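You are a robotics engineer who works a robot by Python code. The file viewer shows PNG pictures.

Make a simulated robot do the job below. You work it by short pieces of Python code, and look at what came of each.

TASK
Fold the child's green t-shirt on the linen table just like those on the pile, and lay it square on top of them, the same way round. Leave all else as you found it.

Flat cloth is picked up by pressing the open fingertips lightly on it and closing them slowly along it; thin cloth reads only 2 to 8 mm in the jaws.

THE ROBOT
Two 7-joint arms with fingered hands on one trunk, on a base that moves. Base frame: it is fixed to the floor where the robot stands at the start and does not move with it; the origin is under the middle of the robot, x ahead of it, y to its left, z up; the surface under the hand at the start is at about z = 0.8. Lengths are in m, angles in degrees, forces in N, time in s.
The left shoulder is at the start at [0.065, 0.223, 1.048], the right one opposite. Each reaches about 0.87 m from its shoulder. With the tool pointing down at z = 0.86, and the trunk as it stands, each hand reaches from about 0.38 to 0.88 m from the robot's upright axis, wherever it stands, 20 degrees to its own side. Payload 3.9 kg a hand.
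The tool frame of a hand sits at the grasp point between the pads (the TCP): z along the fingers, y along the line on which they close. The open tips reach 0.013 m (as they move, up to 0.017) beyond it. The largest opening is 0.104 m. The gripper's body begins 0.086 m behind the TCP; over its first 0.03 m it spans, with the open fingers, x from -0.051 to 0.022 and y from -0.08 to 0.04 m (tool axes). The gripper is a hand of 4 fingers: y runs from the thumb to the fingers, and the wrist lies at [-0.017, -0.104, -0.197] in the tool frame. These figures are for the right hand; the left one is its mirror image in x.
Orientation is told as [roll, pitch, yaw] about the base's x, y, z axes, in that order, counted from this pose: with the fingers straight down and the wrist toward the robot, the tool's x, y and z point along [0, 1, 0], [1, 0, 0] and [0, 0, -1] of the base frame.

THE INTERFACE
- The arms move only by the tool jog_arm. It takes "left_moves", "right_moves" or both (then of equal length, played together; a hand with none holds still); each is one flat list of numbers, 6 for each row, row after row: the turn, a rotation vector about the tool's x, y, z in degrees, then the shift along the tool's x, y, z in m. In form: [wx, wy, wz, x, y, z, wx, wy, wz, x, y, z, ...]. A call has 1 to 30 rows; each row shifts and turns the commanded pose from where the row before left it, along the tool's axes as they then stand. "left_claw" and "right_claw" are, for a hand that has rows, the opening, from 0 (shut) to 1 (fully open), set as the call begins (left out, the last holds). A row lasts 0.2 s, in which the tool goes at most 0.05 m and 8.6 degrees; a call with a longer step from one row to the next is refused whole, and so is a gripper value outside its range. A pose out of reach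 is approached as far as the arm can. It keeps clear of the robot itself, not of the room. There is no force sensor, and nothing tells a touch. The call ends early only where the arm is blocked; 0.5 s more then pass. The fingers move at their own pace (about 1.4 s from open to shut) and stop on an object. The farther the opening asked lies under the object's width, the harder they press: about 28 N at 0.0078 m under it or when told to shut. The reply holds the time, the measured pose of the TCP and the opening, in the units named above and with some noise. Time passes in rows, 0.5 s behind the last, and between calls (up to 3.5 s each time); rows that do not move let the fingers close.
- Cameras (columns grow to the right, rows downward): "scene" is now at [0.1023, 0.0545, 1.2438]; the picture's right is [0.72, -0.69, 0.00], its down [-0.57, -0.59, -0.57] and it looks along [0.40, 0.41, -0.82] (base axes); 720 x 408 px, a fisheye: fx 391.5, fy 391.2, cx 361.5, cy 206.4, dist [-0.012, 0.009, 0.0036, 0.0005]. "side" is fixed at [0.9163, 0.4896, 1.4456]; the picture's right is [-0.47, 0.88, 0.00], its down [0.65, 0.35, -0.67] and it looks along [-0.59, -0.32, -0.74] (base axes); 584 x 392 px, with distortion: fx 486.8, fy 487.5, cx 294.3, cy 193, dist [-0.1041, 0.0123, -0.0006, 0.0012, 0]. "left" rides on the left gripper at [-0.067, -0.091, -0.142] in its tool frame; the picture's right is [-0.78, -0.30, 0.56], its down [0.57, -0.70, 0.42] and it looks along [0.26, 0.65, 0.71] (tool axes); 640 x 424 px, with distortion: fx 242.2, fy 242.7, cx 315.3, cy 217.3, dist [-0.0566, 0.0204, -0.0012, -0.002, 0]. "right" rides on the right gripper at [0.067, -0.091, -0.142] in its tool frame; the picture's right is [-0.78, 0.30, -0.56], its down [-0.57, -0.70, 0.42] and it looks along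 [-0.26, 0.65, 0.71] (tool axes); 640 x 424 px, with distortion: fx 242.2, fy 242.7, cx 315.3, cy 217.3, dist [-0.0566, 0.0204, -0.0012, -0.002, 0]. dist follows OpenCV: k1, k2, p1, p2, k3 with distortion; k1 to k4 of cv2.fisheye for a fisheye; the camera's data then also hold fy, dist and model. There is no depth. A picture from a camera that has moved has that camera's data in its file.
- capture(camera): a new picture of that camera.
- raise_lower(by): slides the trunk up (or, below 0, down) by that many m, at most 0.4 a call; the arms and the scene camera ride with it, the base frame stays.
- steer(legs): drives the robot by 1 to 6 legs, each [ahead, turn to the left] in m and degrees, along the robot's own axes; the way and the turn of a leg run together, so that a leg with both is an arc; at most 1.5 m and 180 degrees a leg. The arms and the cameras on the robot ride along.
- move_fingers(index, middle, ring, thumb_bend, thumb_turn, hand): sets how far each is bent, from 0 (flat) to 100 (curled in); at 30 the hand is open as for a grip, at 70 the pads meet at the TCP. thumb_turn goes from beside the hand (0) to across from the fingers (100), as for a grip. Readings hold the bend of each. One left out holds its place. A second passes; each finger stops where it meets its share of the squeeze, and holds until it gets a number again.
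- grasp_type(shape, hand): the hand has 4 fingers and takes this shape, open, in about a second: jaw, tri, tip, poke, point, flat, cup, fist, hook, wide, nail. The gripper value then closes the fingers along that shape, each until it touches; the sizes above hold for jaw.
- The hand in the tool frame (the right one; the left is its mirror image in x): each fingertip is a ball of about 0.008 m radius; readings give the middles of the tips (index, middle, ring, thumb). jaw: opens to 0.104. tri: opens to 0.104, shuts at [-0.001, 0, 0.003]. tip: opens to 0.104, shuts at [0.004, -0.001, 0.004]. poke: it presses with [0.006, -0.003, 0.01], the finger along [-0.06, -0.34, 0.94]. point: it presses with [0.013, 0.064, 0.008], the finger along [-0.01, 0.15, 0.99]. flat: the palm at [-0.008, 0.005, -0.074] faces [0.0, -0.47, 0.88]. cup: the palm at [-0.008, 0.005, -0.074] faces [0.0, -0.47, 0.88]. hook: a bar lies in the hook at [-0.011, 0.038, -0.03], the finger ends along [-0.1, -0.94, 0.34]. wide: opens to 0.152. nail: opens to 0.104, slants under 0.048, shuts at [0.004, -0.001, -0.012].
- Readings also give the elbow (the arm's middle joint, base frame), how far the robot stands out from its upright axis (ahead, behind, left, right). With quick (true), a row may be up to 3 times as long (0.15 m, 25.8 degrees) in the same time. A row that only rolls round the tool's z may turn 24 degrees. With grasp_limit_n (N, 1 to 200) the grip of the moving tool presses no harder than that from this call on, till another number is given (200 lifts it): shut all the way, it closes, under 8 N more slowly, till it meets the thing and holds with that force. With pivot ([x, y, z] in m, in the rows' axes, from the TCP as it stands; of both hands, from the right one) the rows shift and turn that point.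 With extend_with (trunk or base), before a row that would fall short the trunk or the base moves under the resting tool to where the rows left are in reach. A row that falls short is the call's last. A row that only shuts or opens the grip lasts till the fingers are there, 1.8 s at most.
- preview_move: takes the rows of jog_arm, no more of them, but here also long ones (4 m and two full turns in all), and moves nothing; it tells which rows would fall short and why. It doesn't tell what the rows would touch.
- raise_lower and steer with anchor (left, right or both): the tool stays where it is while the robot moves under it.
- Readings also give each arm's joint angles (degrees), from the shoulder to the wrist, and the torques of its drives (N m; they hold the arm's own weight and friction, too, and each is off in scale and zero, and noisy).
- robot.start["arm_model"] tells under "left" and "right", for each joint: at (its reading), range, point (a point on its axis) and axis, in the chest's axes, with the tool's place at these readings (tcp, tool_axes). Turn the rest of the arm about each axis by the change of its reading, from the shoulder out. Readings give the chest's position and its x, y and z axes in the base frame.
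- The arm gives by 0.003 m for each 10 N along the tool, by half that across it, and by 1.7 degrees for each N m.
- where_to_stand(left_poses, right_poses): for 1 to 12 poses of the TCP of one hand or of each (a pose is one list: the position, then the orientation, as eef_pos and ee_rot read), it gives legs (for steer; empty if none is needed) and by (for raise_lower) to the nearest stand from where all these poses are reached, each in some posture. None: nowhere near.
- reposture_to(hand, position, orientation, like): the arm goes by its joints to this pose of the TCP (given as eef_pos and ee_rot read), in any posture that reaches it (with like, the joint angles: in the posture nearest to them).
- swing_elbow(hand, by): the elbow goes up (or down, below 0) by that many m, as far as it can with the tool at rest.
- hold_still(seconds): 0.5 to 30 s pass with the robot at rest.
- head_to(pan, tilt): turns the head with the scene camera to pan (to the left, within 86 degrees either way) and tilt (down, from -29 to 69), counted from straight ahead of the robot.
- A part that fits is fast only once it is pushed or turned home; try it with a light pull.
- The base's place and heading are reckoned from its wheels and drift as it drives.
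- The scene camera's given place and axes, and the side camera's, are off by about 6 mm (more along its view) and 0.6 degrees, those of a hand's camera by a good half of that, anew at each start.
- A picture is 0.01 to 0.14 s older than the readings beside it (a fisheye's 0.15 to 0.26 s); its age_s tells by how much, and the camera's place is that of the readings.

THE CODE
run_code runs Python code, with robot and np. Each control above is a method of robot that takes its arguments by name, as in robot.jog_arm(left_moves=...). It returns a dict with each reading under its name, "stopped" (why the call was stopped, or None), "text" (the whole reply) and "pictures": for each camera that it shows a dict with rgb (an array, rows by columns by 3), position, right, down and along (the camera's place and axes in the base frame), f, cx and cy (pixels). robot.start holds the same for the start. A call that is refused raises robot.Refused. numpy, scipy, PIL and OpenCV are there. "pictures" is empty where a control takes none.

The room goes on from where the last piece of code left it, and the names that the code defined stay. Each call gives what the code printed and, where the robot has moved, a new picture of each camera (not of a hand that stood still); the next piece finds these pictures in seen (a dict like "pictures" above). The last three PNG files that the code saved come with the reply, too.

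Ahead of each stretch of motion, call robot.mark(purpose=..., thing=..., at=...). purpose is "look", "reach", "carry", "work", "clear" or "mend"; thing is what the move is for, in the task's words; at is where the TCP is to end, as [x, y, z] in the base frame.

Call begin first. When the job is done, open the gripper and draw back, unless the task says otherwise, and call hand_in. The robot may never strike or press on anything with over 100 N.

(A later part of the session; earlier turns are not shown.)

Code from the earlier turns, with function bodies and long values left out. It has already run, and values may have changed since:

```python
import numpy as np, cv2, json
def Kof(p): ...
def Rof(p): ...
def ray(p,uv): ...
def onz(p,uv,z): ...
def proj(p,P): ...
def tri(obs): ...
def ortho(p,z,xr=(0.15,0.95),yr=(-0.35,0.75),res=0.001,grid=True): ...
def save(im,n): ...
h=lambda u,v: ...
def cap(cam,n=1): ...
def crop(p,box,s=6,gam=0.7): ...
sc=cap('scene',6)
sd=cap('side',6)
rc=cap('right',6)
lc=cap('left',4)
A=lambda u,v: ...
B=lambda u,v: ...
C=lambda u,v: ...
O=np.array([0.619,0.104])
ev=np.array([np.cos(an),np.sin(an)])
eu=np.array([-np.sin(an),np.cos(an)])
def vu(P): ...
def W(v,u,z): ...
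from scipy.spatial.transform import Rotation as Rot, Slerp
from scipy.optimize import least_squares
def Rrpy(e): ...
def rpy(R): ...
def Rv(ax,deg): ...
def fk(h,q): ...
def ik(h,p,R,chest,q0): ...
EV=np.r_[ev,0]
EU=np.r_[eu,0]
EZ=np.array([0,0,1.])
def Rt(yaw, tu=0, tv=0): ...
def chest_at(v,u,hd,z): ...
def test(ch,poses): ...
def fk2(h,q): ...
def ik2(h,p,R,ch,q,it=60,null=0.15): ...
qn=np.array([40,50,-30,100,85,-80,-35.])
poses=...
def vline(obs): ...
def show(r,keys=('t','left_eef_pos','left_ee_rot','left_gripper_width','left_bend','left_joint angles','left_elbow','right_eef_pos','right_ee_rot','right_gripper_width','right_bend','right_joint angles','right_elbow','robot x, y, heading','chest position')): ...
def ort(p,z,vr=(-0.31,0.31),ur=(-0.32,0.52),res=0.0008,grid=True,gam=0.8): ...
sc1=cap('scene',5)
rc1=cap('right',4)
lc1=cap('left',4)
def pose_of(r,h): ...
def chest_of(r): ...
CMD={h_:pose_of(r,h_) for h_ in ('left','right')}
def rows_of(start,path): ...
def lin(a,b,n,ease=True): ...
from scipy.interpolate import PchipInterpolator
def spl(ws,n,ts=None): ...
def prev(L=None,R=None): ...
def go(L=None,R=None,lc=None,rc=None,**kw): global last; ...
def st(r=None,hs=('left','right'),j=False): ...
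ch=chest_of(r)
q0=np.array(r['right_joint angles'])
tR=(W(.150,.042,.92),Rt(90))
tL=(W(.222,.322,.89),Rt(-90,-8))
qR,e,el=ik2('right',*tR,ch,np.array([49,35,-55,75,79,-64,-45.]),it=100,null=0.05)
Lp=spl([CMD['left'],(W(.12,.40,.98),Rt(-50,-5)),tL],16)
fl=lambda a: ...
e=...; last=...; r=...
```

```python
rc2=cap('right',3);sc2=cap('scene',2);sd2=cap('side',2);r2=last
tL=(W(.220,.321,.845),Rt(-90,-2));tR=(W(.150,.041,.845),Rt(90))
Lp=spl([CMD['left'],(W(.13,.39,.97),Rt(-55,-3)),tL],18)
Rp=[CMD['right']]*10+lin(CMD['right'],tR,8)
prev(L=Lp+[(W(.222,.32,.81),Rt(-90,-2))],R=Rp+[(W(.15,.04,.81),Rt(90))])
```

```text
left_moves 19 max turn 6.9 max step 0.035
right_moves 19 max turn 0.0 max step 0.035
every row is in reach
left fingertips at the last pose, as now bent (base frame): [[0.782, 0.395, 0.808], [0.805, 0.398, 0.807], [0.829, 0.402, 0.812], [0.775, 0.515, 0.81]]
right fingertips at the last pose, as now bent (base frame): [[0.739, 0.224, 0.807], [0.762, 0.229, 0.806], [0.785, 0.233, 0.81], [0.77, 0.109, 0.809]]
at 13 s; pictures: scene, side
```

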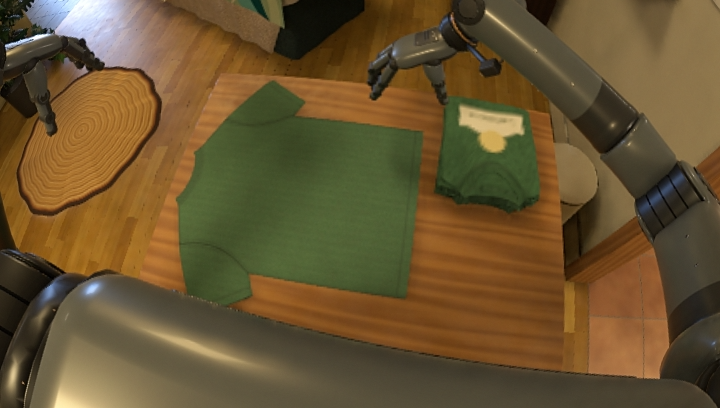

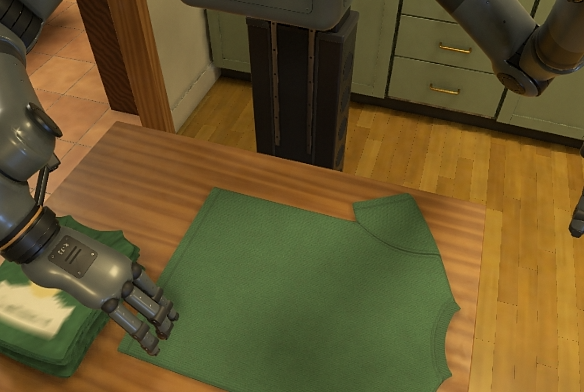

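```python
r=go(L=Lp,R=Rp,lc=0.44,rc=0.44);st(j=True)
print(r['left_fingertips'],r['right_fingertips'])
rc3=cap('right',3);lc3=cap('left',3);sc3=cap('scene',2);sd3=cap('side',2);r3=last
save(np.vstack([ort(rc3,0.802,vr=(-.2,.3)),ort(lc3,0.802,vr=(-.2,.3))]),'a.png')
```

```text
left vuz [0.2182 0.3196 0.8456] err mm [-1.5 -1.6  0.6] rot err [ 0.2 -0.1  0. ] w 0.046 bend [52.0, 52.0, 52.0, 51.0, 100.0]
    tips [[0.2085, 0.2888, 0.8411], [0.2296, 0.2886, 0.8415], [0.2501, 0.2883, 0.8464], [0.2186, 0.3512, 0.8425]]
    q [41.3, 37.3, -15.9, 55.8, 79.2, -88.0, -84.7] tq [20.6, 6.98, 4.53, 6.8, -0.07, 0.19, 0.0] elbow [0.4357, 0.4674, 1.0815] chest z 1.2281
right vuz [0.1495 0.0428 0.845 ] err mm [-0.8  1.7  0. ] rot err [ 0.1 -0.1 -0. ] w 0.0451 bend [53.0, 53.0, 52.0, 53.0, 100.0]
    tips [[0.1394, 0.0728, 0.8403], [0.1602, 0.073, 0.8406], [0.1807, 0.0738, 0.8448], [0.1489, 0.0102, 0.842]]
    q [51.7, 25.9, -54.3, 77.5, 82.4, -63.4, -47.4] tq [19.03, 1.65, 6.88, 5.73, -0.23, 0.73, -0.08] elbow [0.5449, -0.1785, 1.081] chest z 1.2281
[[-0.0099, 0.0309, 0.0041], [0.0112, 0.0311, 0.0044], [0.0319, 0.0313, 0.0001], [0.0003, -0.0315, 0.0032]] [[0.0101, 0.03, 0.0046], [-0.0107, 0.0302, 0.0044], [-0.0312, 0.031, 0.0002], [0.0006, -0.0326, 0.0031]]
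at 17 s; pictures: scene, right, left, side, a.png
```

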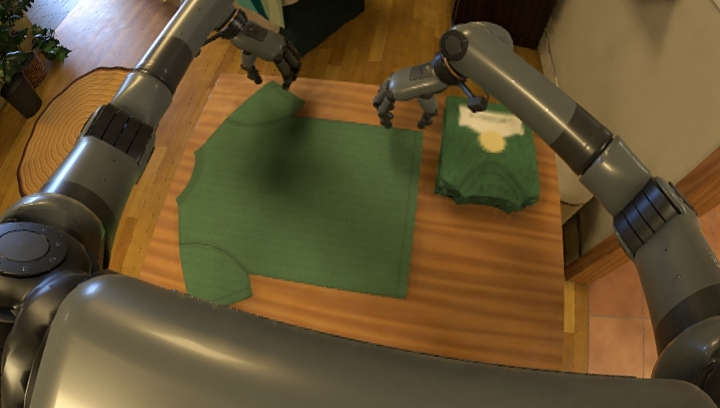

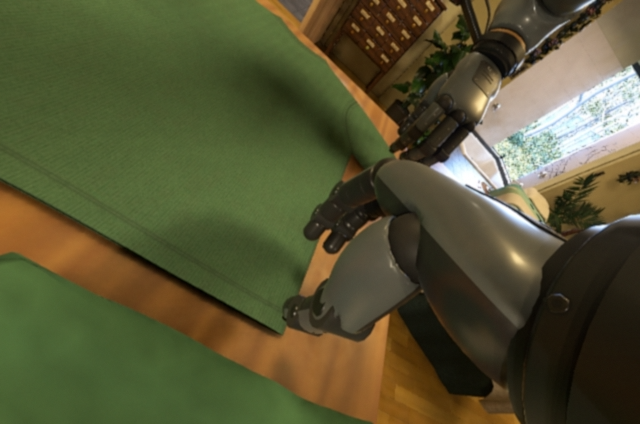

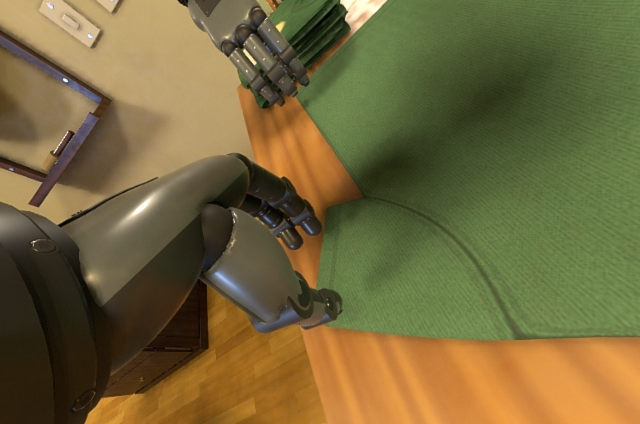

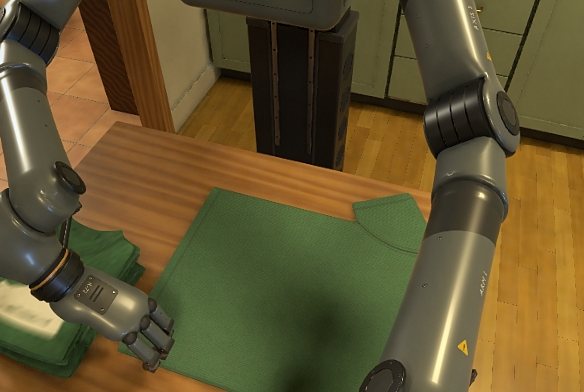

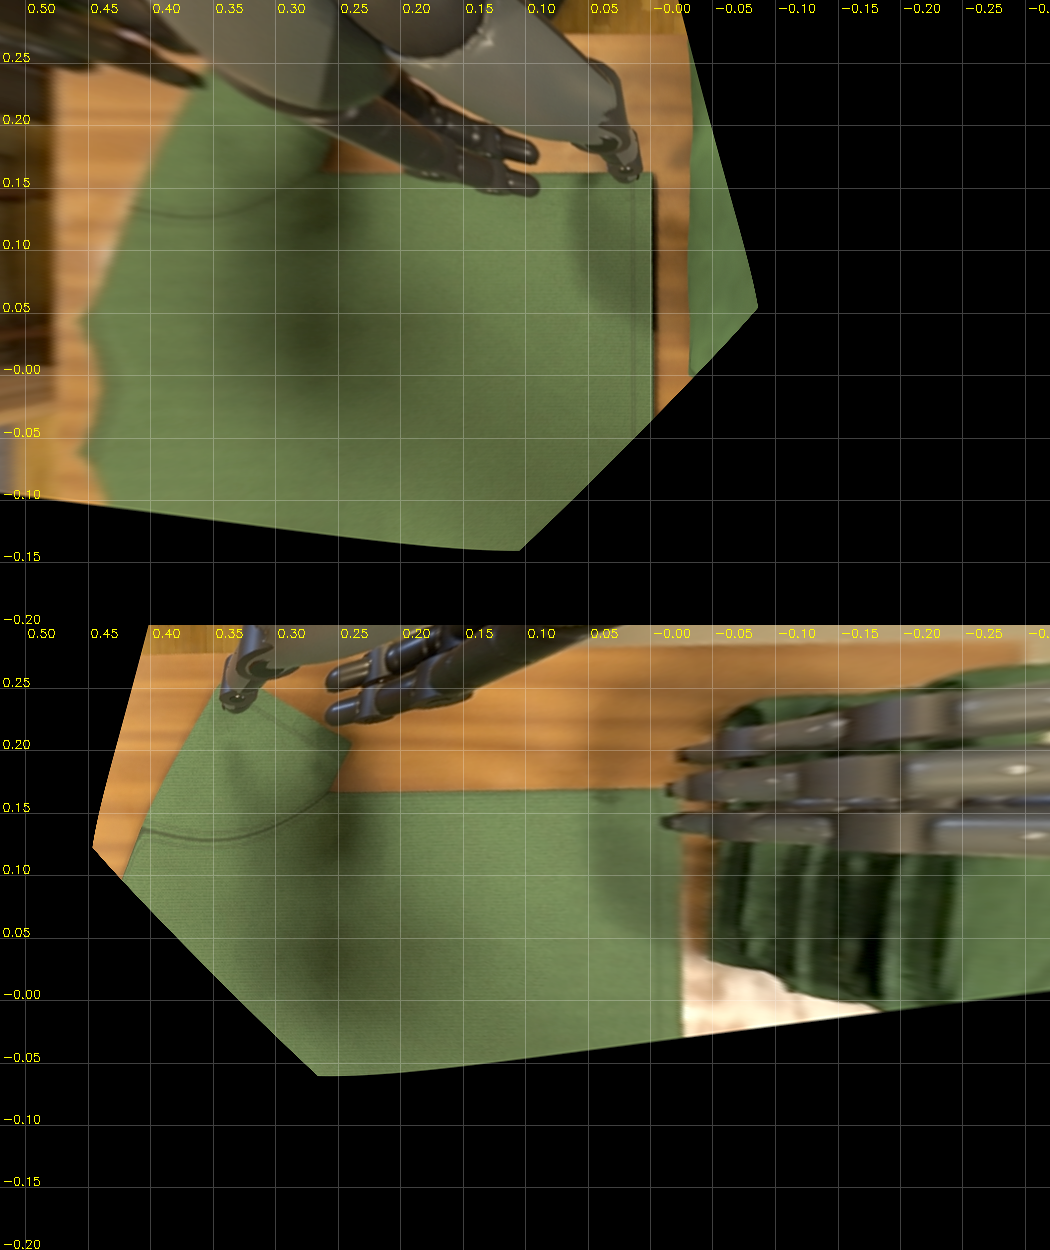

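```python
LM={'hn':(-.168,-.002),'hf':(.163,-.002),'an':(-.168,.26),'af':(.163,.26),'ln':(-.205,.245),'lf':(.2,.245),'un':(-.26,.336),'uf':(.258,.335),'nn':(-.055,.445),'nf':(.052,.445)}
def patch(p,c,half,z=0.805,res=0.0005):
    g=np.arange(-half,half+1e-9,res);V,U=np.meshgrid(g+c[0],g+c[1],indexing='ij')
    uv=proj(p,np.c_[O+V.reshape(-1,1)*ev+U.reshape(-1,1)*eu,np.full(V.size,z)]).astype(np.float32)
    im=cv2.remap(p['rgb'],uv[:,0].reshape(V.shape),uv[:,1].reshape(V.shape),cv2.INTER_CUBIC).astype(np.float32)
    s=im.sum(2)+1;gr=(im[...,1]-im[...,0])/s
    return np.clip((gr+0.14)/0.24,0,1).astype(np.float32),im
views=[('scene',0,sc),('side',0,sd),('right',0,rc),('left',0,lc),('scene',1,sc1),('right',1,rc1),('left',1,lc1),('right',1,rc2),('right',1,rc3),('left',1,lc3)]
obs=[]
for k,c in LM.items():
    ref=sd if k in('un','ln') else sc1
    T,_=patch(ref,c,0.012)
    row=[]
    for i,(cam,s_,p) in enumerate(views):
        G,im=patch(p,c,0.034)
        m=cv2.matchTemplate(G,T,cv2.TM_SQDIFF)/T.size;mn,_,loc,_=cv2.minMaxLoc(m)
        sub=im[loc[1]:loc[1]+T.shape[0],loc[0]:loc[0]+T.shape[1]]
        sat=(sub.max(2)-sub.min(2))/(sub.max(2)+1)
        d=np.array([loc[1],loc[0]])*0.0005-0.022
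        if mn<0.025 and np.percentile(sat,3)>0.3 and np.abs(d).max()<0.021:
            uv=proj(p,W(c[0]+d[0],c[1]+d[1],0.805))[0];obs.append((k,i,uv));row.append((i,tuple((d*1000).round(1).tolist())))
    print(k,row)
keys=list(LM);cams=['scene','side','right','left'];sig={'scene':(.006,.6),'side':(.006,.6),'right':(.0033,.33),'left':(.0033,.33)}
def corr(p,x,drift=None):
    R=Rof(p);q=dict(p);R2=Rot.from_rotvec(np.radians(x[3:6])).as_matrix()@R;pos=p['position']+R.T@x[:3]
    if drift is not None:
        Rz=Rv(EZ,drift[2]);c0=np.array([.19,.07,0]);pos=Rz@(pos-c0)+c0+np.r_[drift[:2],0];R2=R2@Rz.T
    q['position']=pos;q['right'],q['down'],q['along']=R2;return q
def resid(x):
    cx={c:x[6*i:6*i+6] for i,c in enumerate(cams)};dr=x[24:27];zc=x[27];P=x[28:].reshape(-1,3)
    vv=[corr(p,cx[cam],dr if s_==0 else None) for cam,s_,p in views]
    e=[(proj(vv[i],W(*P[keys.index(k)]))[0]-uv)/0.7 for k,i,uv in obs]
    pr=[np.r_[cx[c][:3]/sig[c][0]*1.5,cx[c][3:]/sig[c][1]*1.5] for c in cams]
    return np.r_[np.ravel(e),np.ravel(pr),dr/[.004,.004,.4],(P[:,2]-zc)/0.002]
x0=np.r_[np.zeros(27),0.805,np.array([list(LM[k])+[.805] for k in keys]).ravel()]
sol=least_squares(resid,x0,loss='soft_l1',x_scale='jac');x=sol.x
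cov=np.linalg.inv(sol.jac.T@sol.jac)
print('cost',sol.cost,len(obs));print(x[:24].reshape(4,6).round(4));print('drift',x[24:27].round(4),'z',x[27].round(4),np.sqrt(cov[27,27]).round(4))
for k,P in zip(keys,x[28:].reshape(-1,3)):print(k,P.round(4))
CX={c:x[6*i:6*i+6] for i,c in enumerate(cams)};DR=x[24:27]
save(crop(lc3,(220,0,380,130),7,0.6),'a.png')
```

```text
hn [(0, (-1.0, 0.0)), (1, (4.5, 4.0)), (4, (0.0, 0.0))]
hf [(0, (-3.0, -1.5)), (1, (7.0, 4.5)), (2, (3.5, 3.0)), (4, (0.0, 0.0)), (5, (2.5, 6.5)), (6, (14.5, -2.0)), (7, (2.0, -1.0)), (8, (2.0, -2.5))]
an [(0, (0.5, -1.5)), (1, (2.0, 6.0)), (3, (5.0, 2.0)), (4, (0.0, 0.0)), (7, (-2.5, 1.5))]
af [(0, (-0.5, -3.0)), (2, (3.5, 3.5)), (3, (11.0, 5.5)), (4, (0.0, 0.0)), (5, (1.5, 8.5)), (6, (9.0, 5.5)), (7, (0.5, 2.0)), (8, (-1.0, 2.0)), (9, (4.0, 0.5))]
ln [(0, (1.0, -6.0)), (1, (0.0, 0.0)), (3, (6.0, -4.0)), (4, (0.5, -5.0)), (7, (-3.0, -3.0))]
lf [(0, (2.5, -1.5)), (2, (3.5, 4.0)), (3, (19.5, 3.0)), (4, (0.0, 0.0)), (5, (-0.5, 8.0)), (6, (11.5, 3.5)), (9, (4.5, -2.0))]
un [(0, (2.0, -6.5)), (1, (0.0, 0.0)), (3, (3.0, -1.5))]
uf [(0, (0.5, -3.5)), (2, (4.5, 6.0)), (3, (16.0, 5.0)), (4, (0.0, 0.0)), (5, (1.0, 10.5)), (6, (10.5, 7.5))]
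nn [(0, (1.5, -1.0)), (1, (0.5, 9.5)), (3, (5.5, 8.0)), (4, (0.0, 0.0)), (6, (2.0, 6.5)), (7, (-1.0, 4.0)), (8, (-2.5, 4.5))]
nf [(0, (0.0, -2.5)), (1, (1.5, 11.5)), (4, (0.0, 0.0)), (6, (5.0, 8.0)), (7, (-3.0, 5.0)), (8, (-5.5, 5.5))]
cost 24.007235083500454 59
[[-1.300e-03 -3.000e-04 -7.100e-03 -7.190e-02  1.201e-01  2.246e-01]
 [-2.600e-03 -0.000e+00  6.000e-04 -1.147e-01  3.150e-02 -3.464e-01]
 [ 3.500e-03 -1.000e-03  9.000e-04 -2.000e-02  3.010e-02  1.845e-01]
 [ 2.800e-03  9.000e-04 -3.000e-04 -5.600e-03 -5.240e-02 -4.957e-01]]
drift [-1.400e-03 -2.000e-04  2.797e-01] z 0.8056 0.002
hn [-0.168  -0.0009  0.8047]
hf [ 1.680e-01 -3.000e-04  8.047e-01]
an [-0.1695  0.2637  0.8051]
af [0.1652 0.265  0.8055]
ln [-0.2062  0.2433  0.8059]
lf [0.2011 0.2495 0.8076]
un [-0.2626  0.3349  0.8052]
uf [0.2597 0.3416 0.8066]
nn [-0.0562  0.452   0.8055]
nf [0.0512 0.453  0.806 ]
at 17 s; pictures: a.png
```

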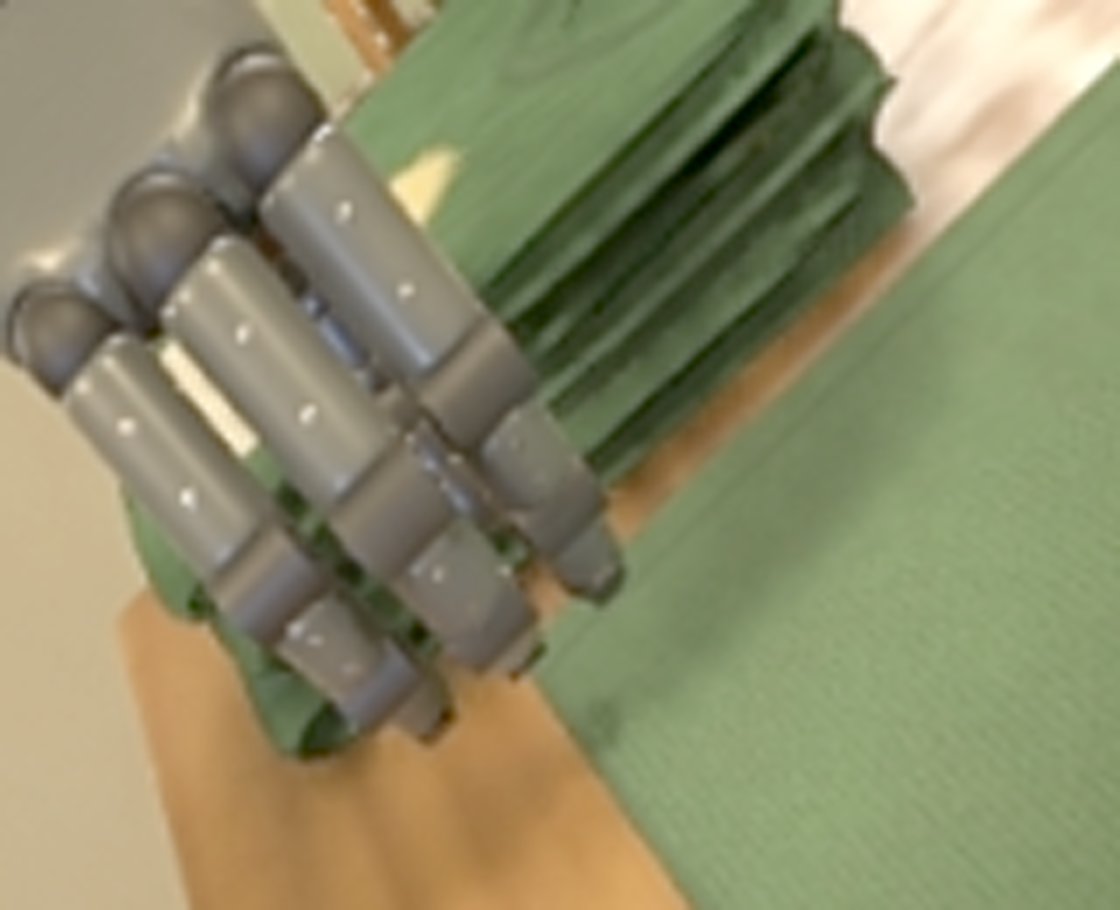

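```python
def C_(p,cam): return corr(p,CX[cam],DR if cam=='side' else None)
gL=lambda z:(W(.2185,.323,z),Rt(-90,-1,1.0));gR=lambda z:(W(.151,.041,z),Rt(90,0,-1.2))
r=go(L=lin(CMD['left'],gL(.816),4),R=lin(CMD['right'],gR(.816),4));st(j=True)
```

```text
left vuz [0.2179 0.3235 0.8159] err mm [-0.7  0.4 -0.1] rot err [ 0.3 -0.1 -0.3] w 0.046 bend [52.0, 52.0, 52.0, 51.0, 100.0]
    tips [[0.2082, 0.2925, 0.812], [0.2293, 0.2924, 0.8121], [0.2499, 0.2923, 0.8167], [0.218, 0.3549, 0.8123]]
    q [44.3, 34.6, -17.0, 45.5, 79.3, -86.2, -90.5] tq [22.27, 6.24, 3.61, 6.22, -0.01, 0.12, -0.11] elbow [0.4503, 0.4541, 1.087] chest z 1.2281
right vuz [0.1503 0.0422 0.8179] err mm [-0.9  1.1  1.9] rot err [ 0.3  0.  -0. ] w 0.0452 bend [53.0, 53.0, 52.0, 53.0, 100.0]
    tips [[0.1402, 0.0723, 0.8138], [0.161, 0.0725, 0.814], [0.1815, 0.0732, 0.8182], [0.1497, 0.0097, 0.8143]]
    q [50.4, 23.6, -54.5, 72.7, 82.9, -61.4, -51.6] tq [18.49, 1.56, 6.99, 5.04, -0.13, 0.81, -0.12] elbow [0.5411, -0.1698, 1.0722] chest z 1.2281
at 19 s; pictures: scene, right, left, side
```

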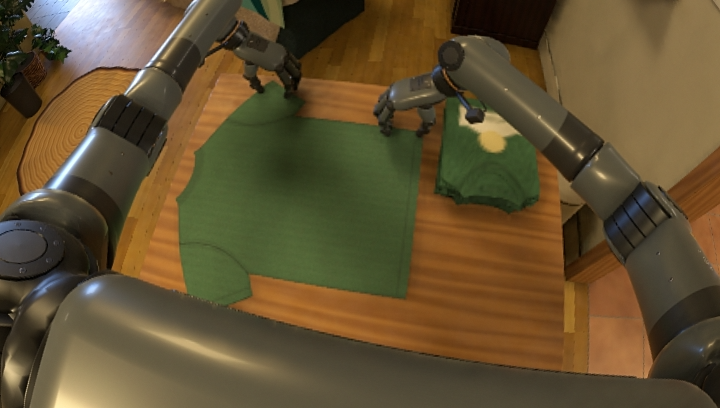

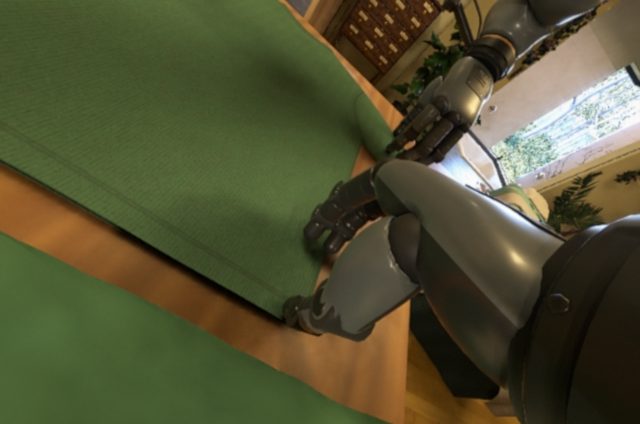

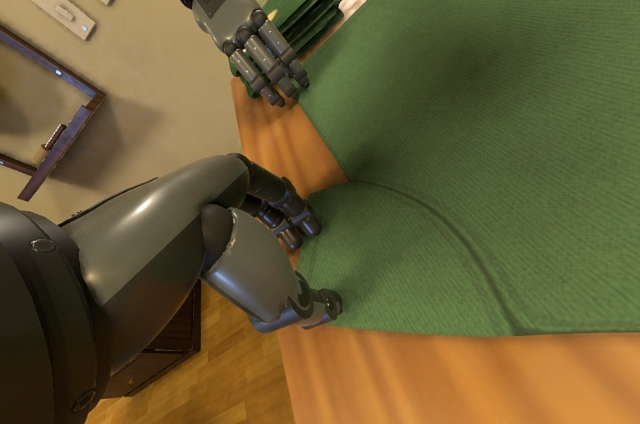

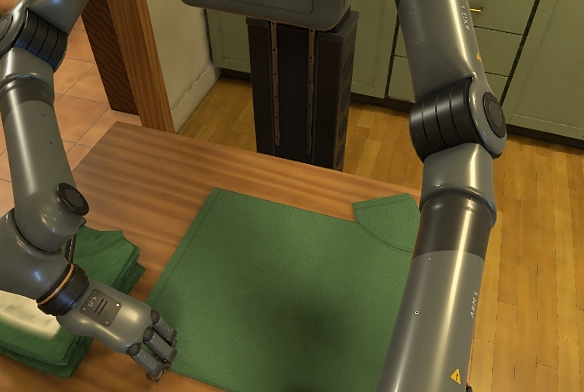

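```python
r=go(L=[gL(.8125)],R=[gR(.813)]);st(j=True)
def grip_pics(n='a.png',hs=('left','right'),s=4):
    ims=[]
    for h_ in hs:
        p=cap(h_,2); ims.append(crop(p,(255,160,415,370) if h_=='left' else (225,160,385,370),s,0.6))
    save(np.hstack(ims),n)
grip_pics()
```

```text
left vuz [0.2198 0.322  0.813 ] err mm [ 1.5 -0.7  0.5] rot err [ 0.2  0.  -0.3] w 0.046 bend [52.0, 53.0, 52.0, 51.0, 100.0]
    tips [[0.2105, 0.2921, 0.8091], [0.2313, 0.2909, 0.8092], [0.2519, 0.2909, 0.8139], [0.22, 0.3535, 0.8094]]
    q [44.7, 34.3, -17.1, 44.5, 79.2, -86.0, -91.1] tq [20.55, 5.87, 3.14, 5.63, -0.18, 0.22, -0.16] elbow [0.4549, 0.4508, 1.0871] chest z 1.2282
right vuz [0.1514 0.0411 0.8153] err mm [0.3 0.2 2.3] rot err [ 0.3  0.  -0. ] w 0.0452 bend [53.0, 53.0, 52.0, 53.0, 100.0]
    tips [[0.1413, 0.0712, 0.8112], [0.1621, 0.0714, 0.8114], [0.1826, 0.0721, 0.8156], [0.1508, 0.0086, 0.8117]]
    q [50.4, 23.3, -54.5, 72.1, 83.0, -61.3, -52.0] tq [18.18, 1.83, 6.33, 4.86, -0.27, 0.7, -0.17] elbow [0.5419, -0.1693, 1.0732] chest z 1.2282
at 19 s; pictures: scene, side, a.png
```

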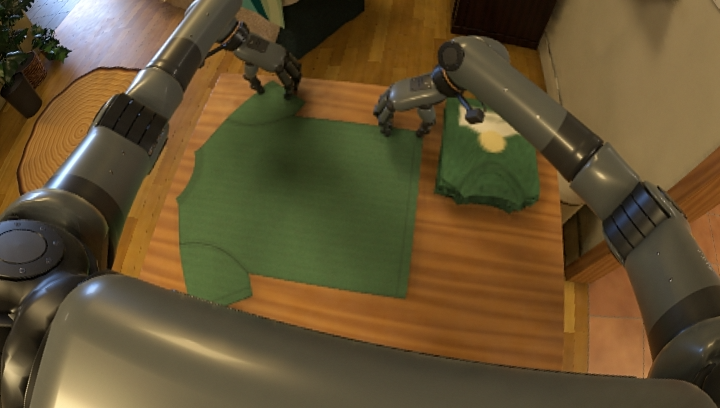

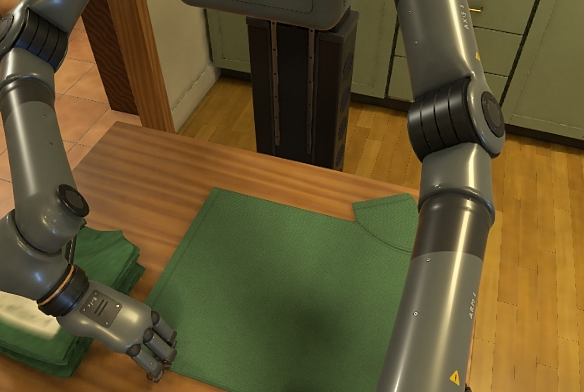

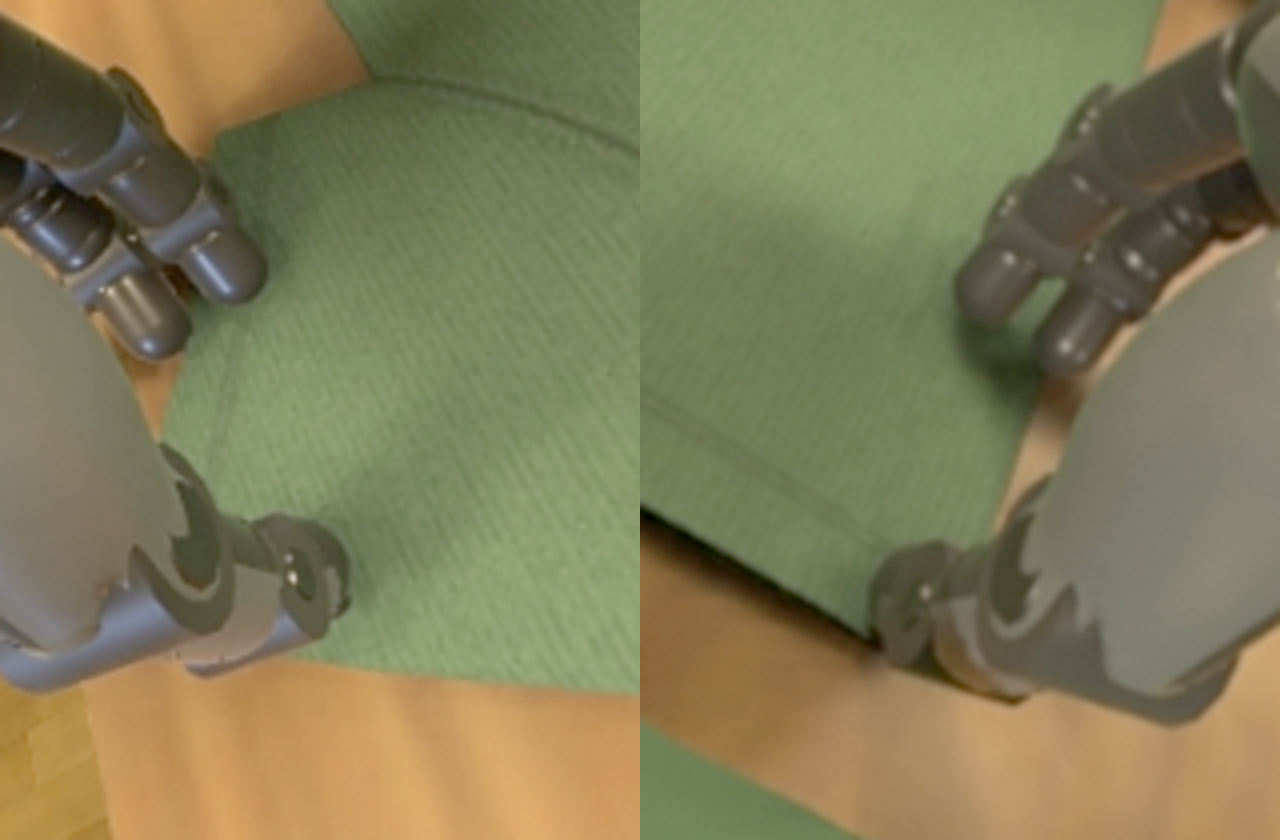

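```python
robot.mark(purpose='reach',thing="far hem corner and far sleeve of the green t-shirt",at=fl(W(.151,.062,.812)))
r=go(L=[gL(.8118)],R=[gR(.8105)]);st(j=True)
sh=lambda P,dv=0,du=0,dz=0:(P[0]+dv*EV+du*EU+dz*EZ,P[1])
r=go(L=[sh(CMD['left'],du=-.0055)],R=[sh(CMD['right'],du=.0055)],lc=.33,rc=.33)
r=go(L=[sh(CMD['left'],du=-.0055)],R=[sh(CMD['right'],du=.0055)],lc=.22,rc=.22);st(j=True)
grip_pics()
```

```text
left vuz [0.2195 0.3219 0.8133] err mm [ 1.2 -0.9  1.5] rot err [ 0.3  0.  -0.3] w 0.0455 bend [53.0, 53.0, 52.0, 54.0, 100.0]
    tips [[0.2101, 0.292, 0.8094], [0.231, 0.2908, 0.8095], [0.2516, 0.2907, 0.8141], [0.2197, 0.3533, 0.8097]]
    q [44.7, 34.3, -17.1, 44.4, 79.2, -85.9, -91.1] tq [18.71, 6.09, 2.97, 5.83, -0.24, 0.26, -0.16] elbow [0.4549, 0.4508, 1.0871] chest z 1.228
right vuz [0.151  0.0408 0.815 ] err mm [ 0.  -0.2  4.5] rot err [-0.  -0.1 -0.1] w 0.0452 bend [53.0, 53.0, 52.0, 52.0, 100.0]
    tips [[0.1408, 0.0709, 0.811], [0.1616, 0.0711, 0.8113], [0.1821, 0.0718, 0.8155], [0.1516, 0.0092, 0.8118]]
    q [50.2, 23.3, -54.3, 71.9, 83.2, -61.2, -52.6] tq [16.01, 1.26, 4.58, 4.25, -0.24, 0.42, -0.05] elbow [0.5418, -0.1697, 1.0699] chest z 1.228
left vuz [0.2182 0.3108 0.8137] err mm [-0.1 -1.2  1.9] rot err [ 0.2  0.  -0.3] w 0.0204 bend [62.0, 62.0, 62.0, 63.0, 100.0]
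    tips [[0.2103, 0.2927, 0.8106], [0.2291, 0.2913, 0.8098], [0.249, 0.2914, 0.8144], [0.2177, 0.3286, 0.8105]]
    q [43.8, 33.8, -17.2, 46.8, 78.7, -85.5, -89.2] tq [19.48, 5.52, 3.02, 5.29, -0.29, 0.1, -0.17] elbow [0.4487, 0.4516, 1.0812] chest z 1.2277
right vuz [0.149  0.0519 0.8139] err mm [-2.  -0.5  3.4] rot err [-0.2 -0.2  0. ] w 0.0205 bend [62.0, 62.0, 62.0, 63.0, 100.0]
    tips [[0.141, 0.0699, 0.8097], [0.1603, 0.0713, 0.8104], [0.1793, 0.0712, 0.8133], [0.1495, 0.0354, 0.8105]]
    q [50.6, 22.0, -54.6, 71.2, 82.6, -60.7, -51.8] tq [16.66, 1.64, 4.58, 4.8, -0.42, 0.28, -0.09] elbow [0.5415, -0.1643, 1.0706] chest z 1.2277
at 23 s; pictures: scene, right, left, side, a.png
```

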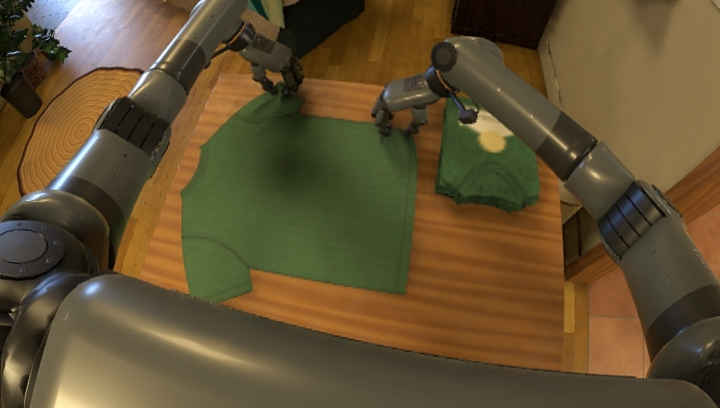

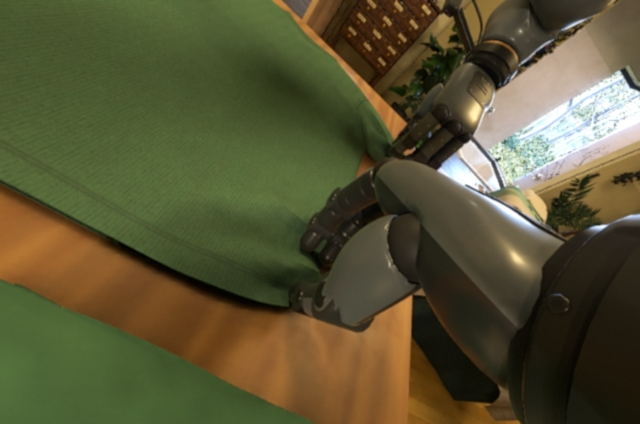

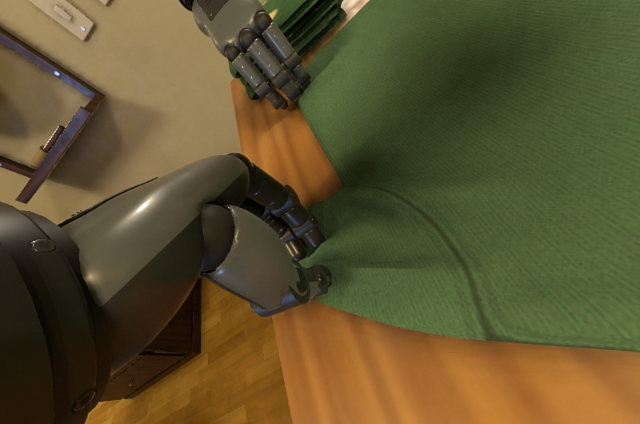

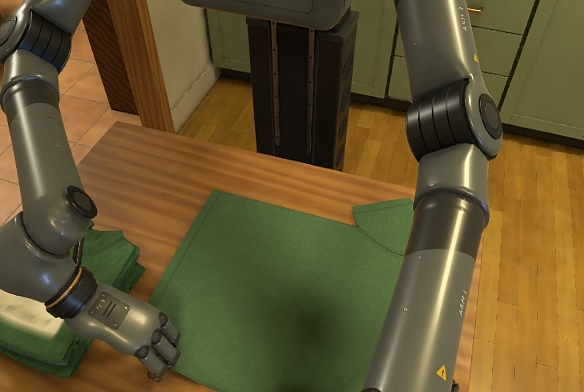

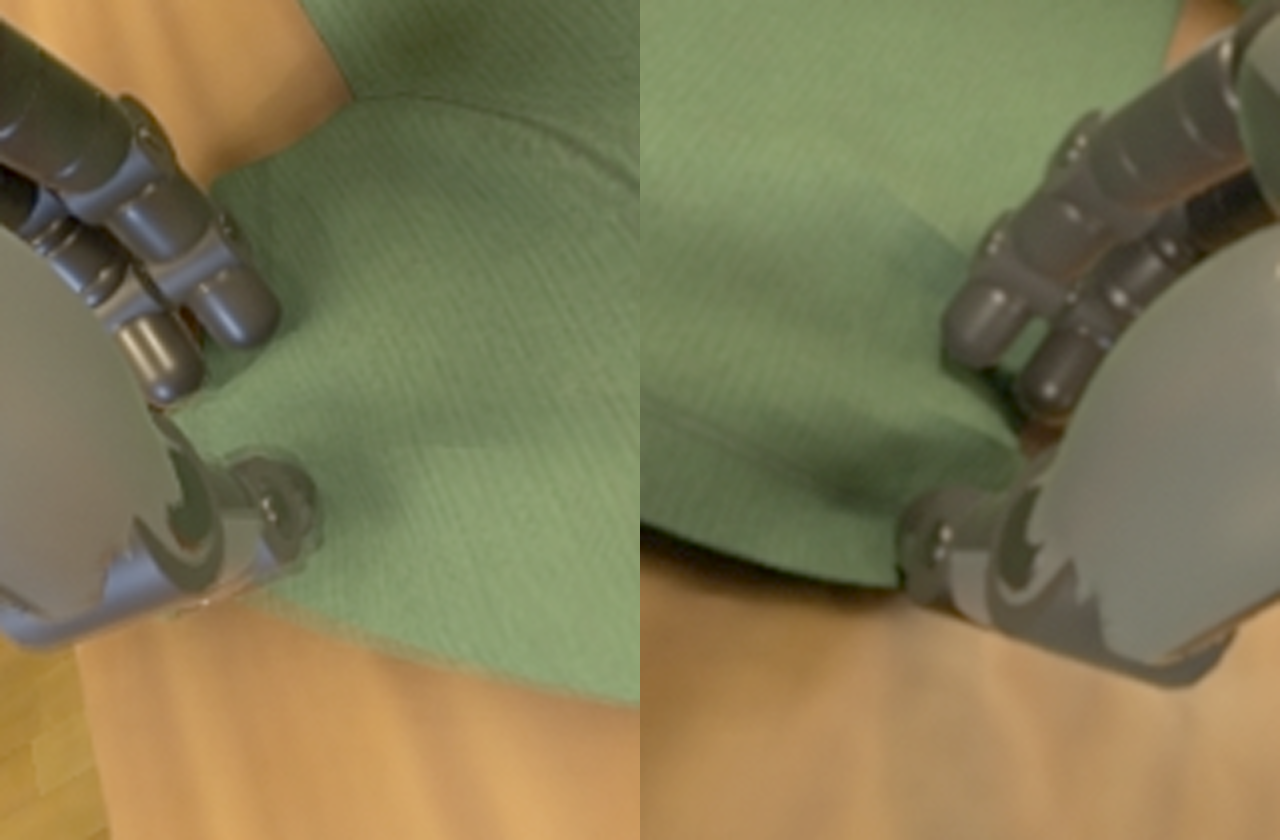

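```python
r=go(L=[sh(CMD['left'],du=-.002)],R=[sh(CMD['right'],du=.002)],lc=.11,rc=.11)
r=go(L=[CMD['left']]*2,R=[CMD['right']]*2,lc=0,rc=0);st(j=True)
grip_pics()
s_=cap('scene',3);save(ort(C_(s_,'scene'),0.805),'b.png')
```

```text
left vuz [0.2185 0.3096 0.8145] err mm [ 0.1 -0.4  2.7] rot err [ 0.2  0.  -0.3] w 0.0051 bend [68.0, 69.0, 70.0, 69.0, 100.0]
    tips [[0.2104, 0.2978, 0.8114], [0.2291, 0.2996, 0.8118], [0.2489, 0.3043, 0.8141], [0.2175, 0.315, 0.8134]]
    q [43.5, 33.8, -17.1, 47.5, 78.7, -85.5, -88.9] tq [20.14, 6.12, 3.41, 5.86, -0.16, 0.04, -0.08] elbow [0.4493, 0.4468, 1.0796] chest z 1.2287
right vuz [0.1498 0.0531 0.8135] err mm [-1.1 -1.   3. ] rot err [-0.4 -0.   0.1] w 0.0044 bend [70.0, 70.0, 71.0, 69.0, 100.0]
    tips [[0.1417, 0.0618, 0.8106], [0.1611, 0.0612, 0.8106], [0.1797, 0.0572, 0.8128], [0.1495, 0.0479, 0.8127]]
    q [50.5, 21.8, -54.7, 71.1, 82.6, -60.6, -51.8] tq [16.58, 1.32, 5.65, 3.98, -0.35, 0.47, -0.2] elbow [0.5395, -0.1624, 1.0692] chest z 1.2287
at 25 s; pictures: scene, right, left, side, a.png, b.png
```

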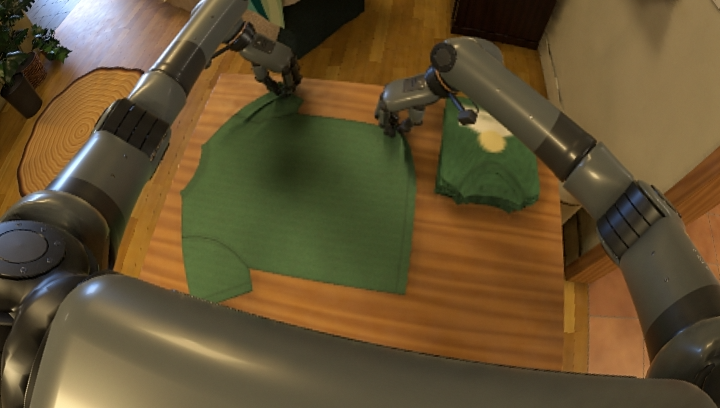

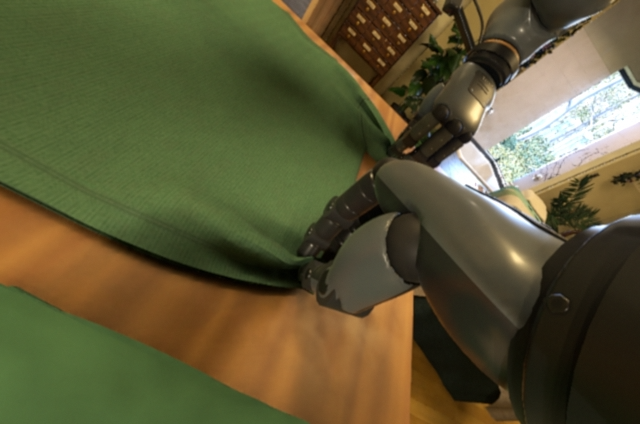

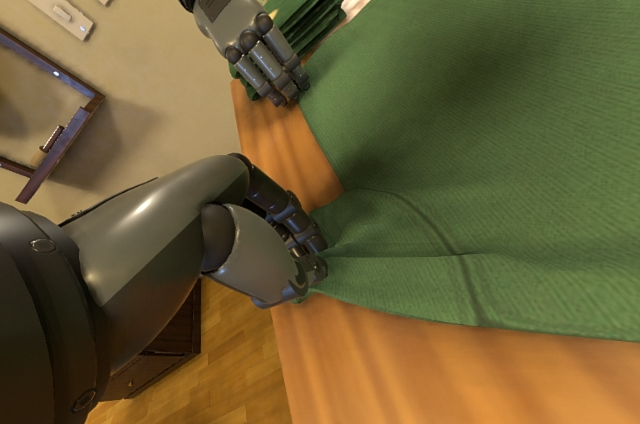

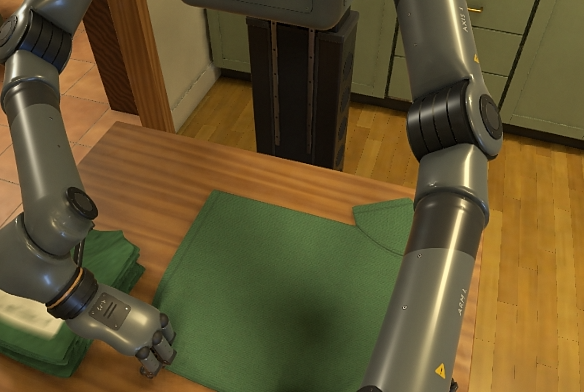

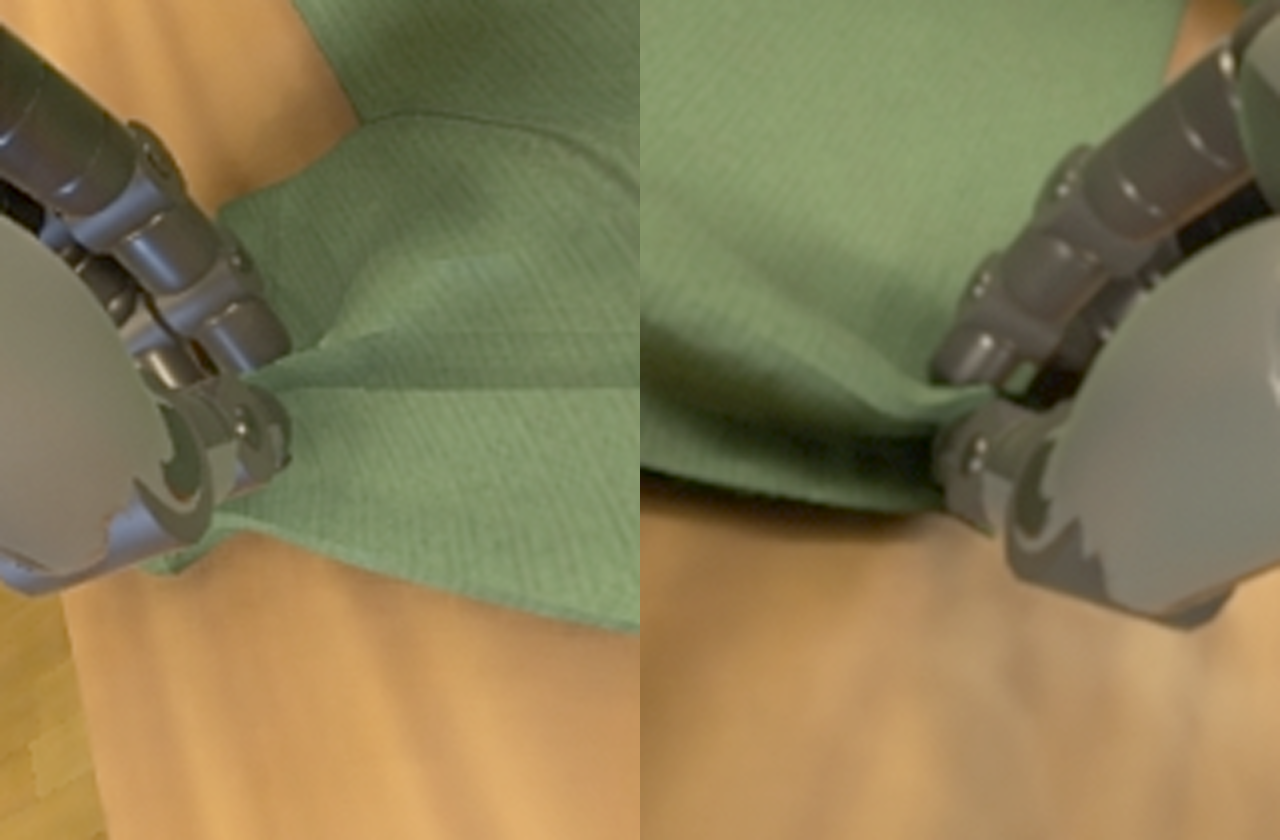

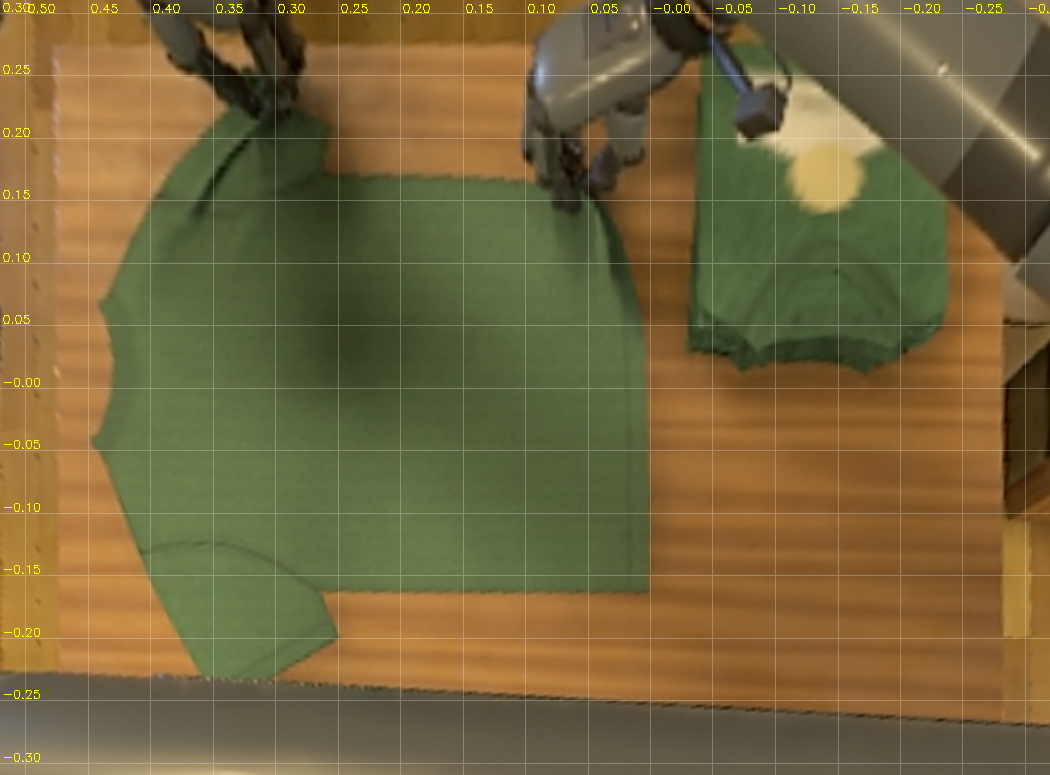

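```python
def arc(v0,z0,v1,z1,H,u0,u1,R0_,R1_,n):
    sl=Slerp([0,1],Rot.from_matrix([R0_,R1_]));out=[]
    for i in range(1,n+1):
        s=i/n;a=np.pi*s;w=(1-np.cos(a))/2
        out.append((W(v0+(v1-v0)*w,u0+(u1-u0)*min(1,s*1.5),z0+(z1-z0)*w+H*np.sin(a)),sl(s).as_matrix()))
    return out
aL=arc(.2185,.8145,-.030,.830,.092,.310,.318,CMD['left'][1],Rt(-90,-42),14)
aR=arc(.150,.8135,.031,.828,.044,.054,.046,CMD['right'][1],Rt(90,-42),14)
prev(L=aL,R=aR)
robot.mark(purpose='work',thing="fold the far side of the green t-shirt in",at=fl(aR[-1][0]))
r=go(L=aL[:9],R=aR[:9]);st(j=True)
```

```text
left_moves 14 max turn 2.9 max step 0.028
right_moves 14 max turn 3.0 max step 0.014
every row is in reach
left fingertips at the last pose, as now bent (base frame): [[0.535, 0.401, 0.822], [0.548, 0.404, 0.836], [0.56, 0.41, 0.85], [0.536, 0.417, 0.829]]
right fingertips at the last pose, as now bent (base frame): [[0.637, 0.163, 0.82], [0.651, 0.164, 0.833], [0.664, 0.163, 0.847], [0.643, 0.15, 0.827]]
left vuz [0.038  0.3157 0.9105] err mm [-2.  -2.3  2. ] rot err [-0.   0.2 -0.1] w 0.0048 bend [67.0, 69.0, 71.0, 69.0, 100.0]
    tips [[0.0334, 0.3031, 0.9037], [0.0487, 0.3058, 0.9128], [0.0652, 0.3109, 0.9238], [0.0376, 0.3211, 0.9091]]
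    q [-15.9, 43.6, 10.3, 129.4, 76.5, -73.3, -79.0] tq [6.17, 5.22, 5.81, 6.23, -0.4, 0.5, -0.03] elbow [0.1659, 0.498, 1.0258] chest z 1.2273
right vuz [0.0646 0.0471 0.8623] err mm [-0.3  0.8 -1.2] rot err [-0.2  0.2  0.1] w 0.0009 bend [70.0, 70.0, 71.0, 70.0, 100.0]
    tips [[0.0588, 0.0563, 0.855], [0.076, 0.0551, 0.8647], [0.0921, 0.0501, 0.8749], [0.0654, 0.0426, 0.8619]]
    q [31.9, 40.5, -61.0, 117.2, 37.7, -48.2, -26.7] tq [13.48, 1.46, 7.06, 7.0, -0.8, 0.96, -0.1] elbow [0.4706, -0.2733, 1.0418] chest z 1.2273
at 28 s; pictures: scene, right, left, side
```

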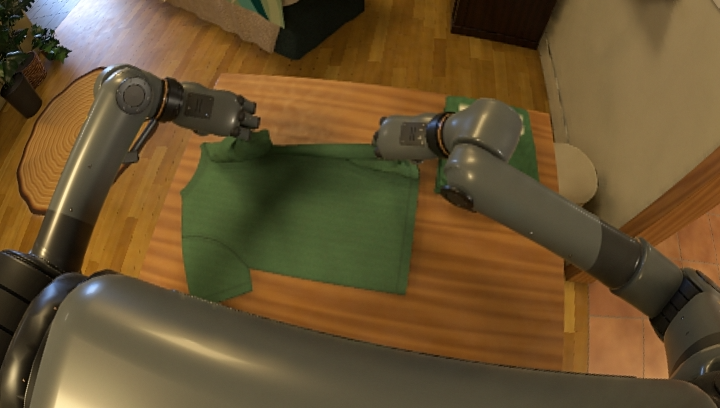

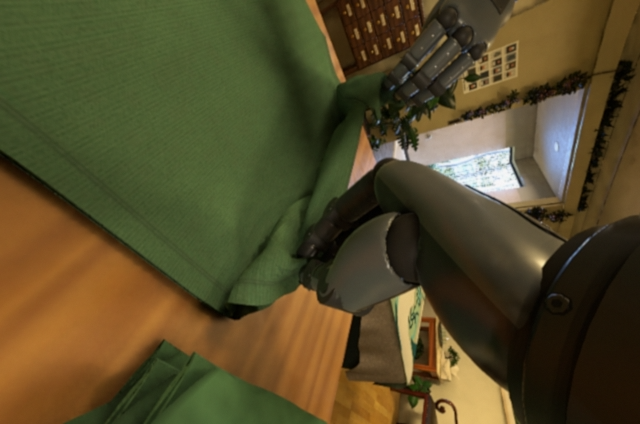

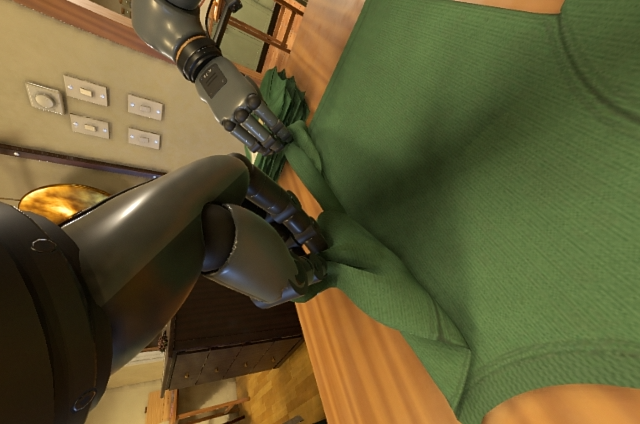

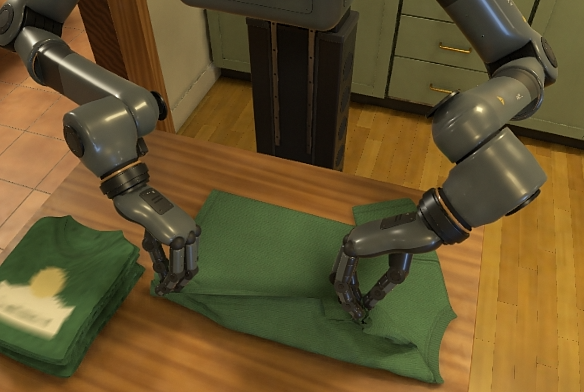

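```python
save(crop(cap('right',2),(190,40,430,340),4,0.6),'a.png');save(crop(cap('left',2),(250,100,490,424),3,0.6),'b.png');save(crop(cap('side',2),(130,220,470,392),4,0.6),'c.png')
```

```text
at 28 s; pictures: a.png, b.png, c.png
```

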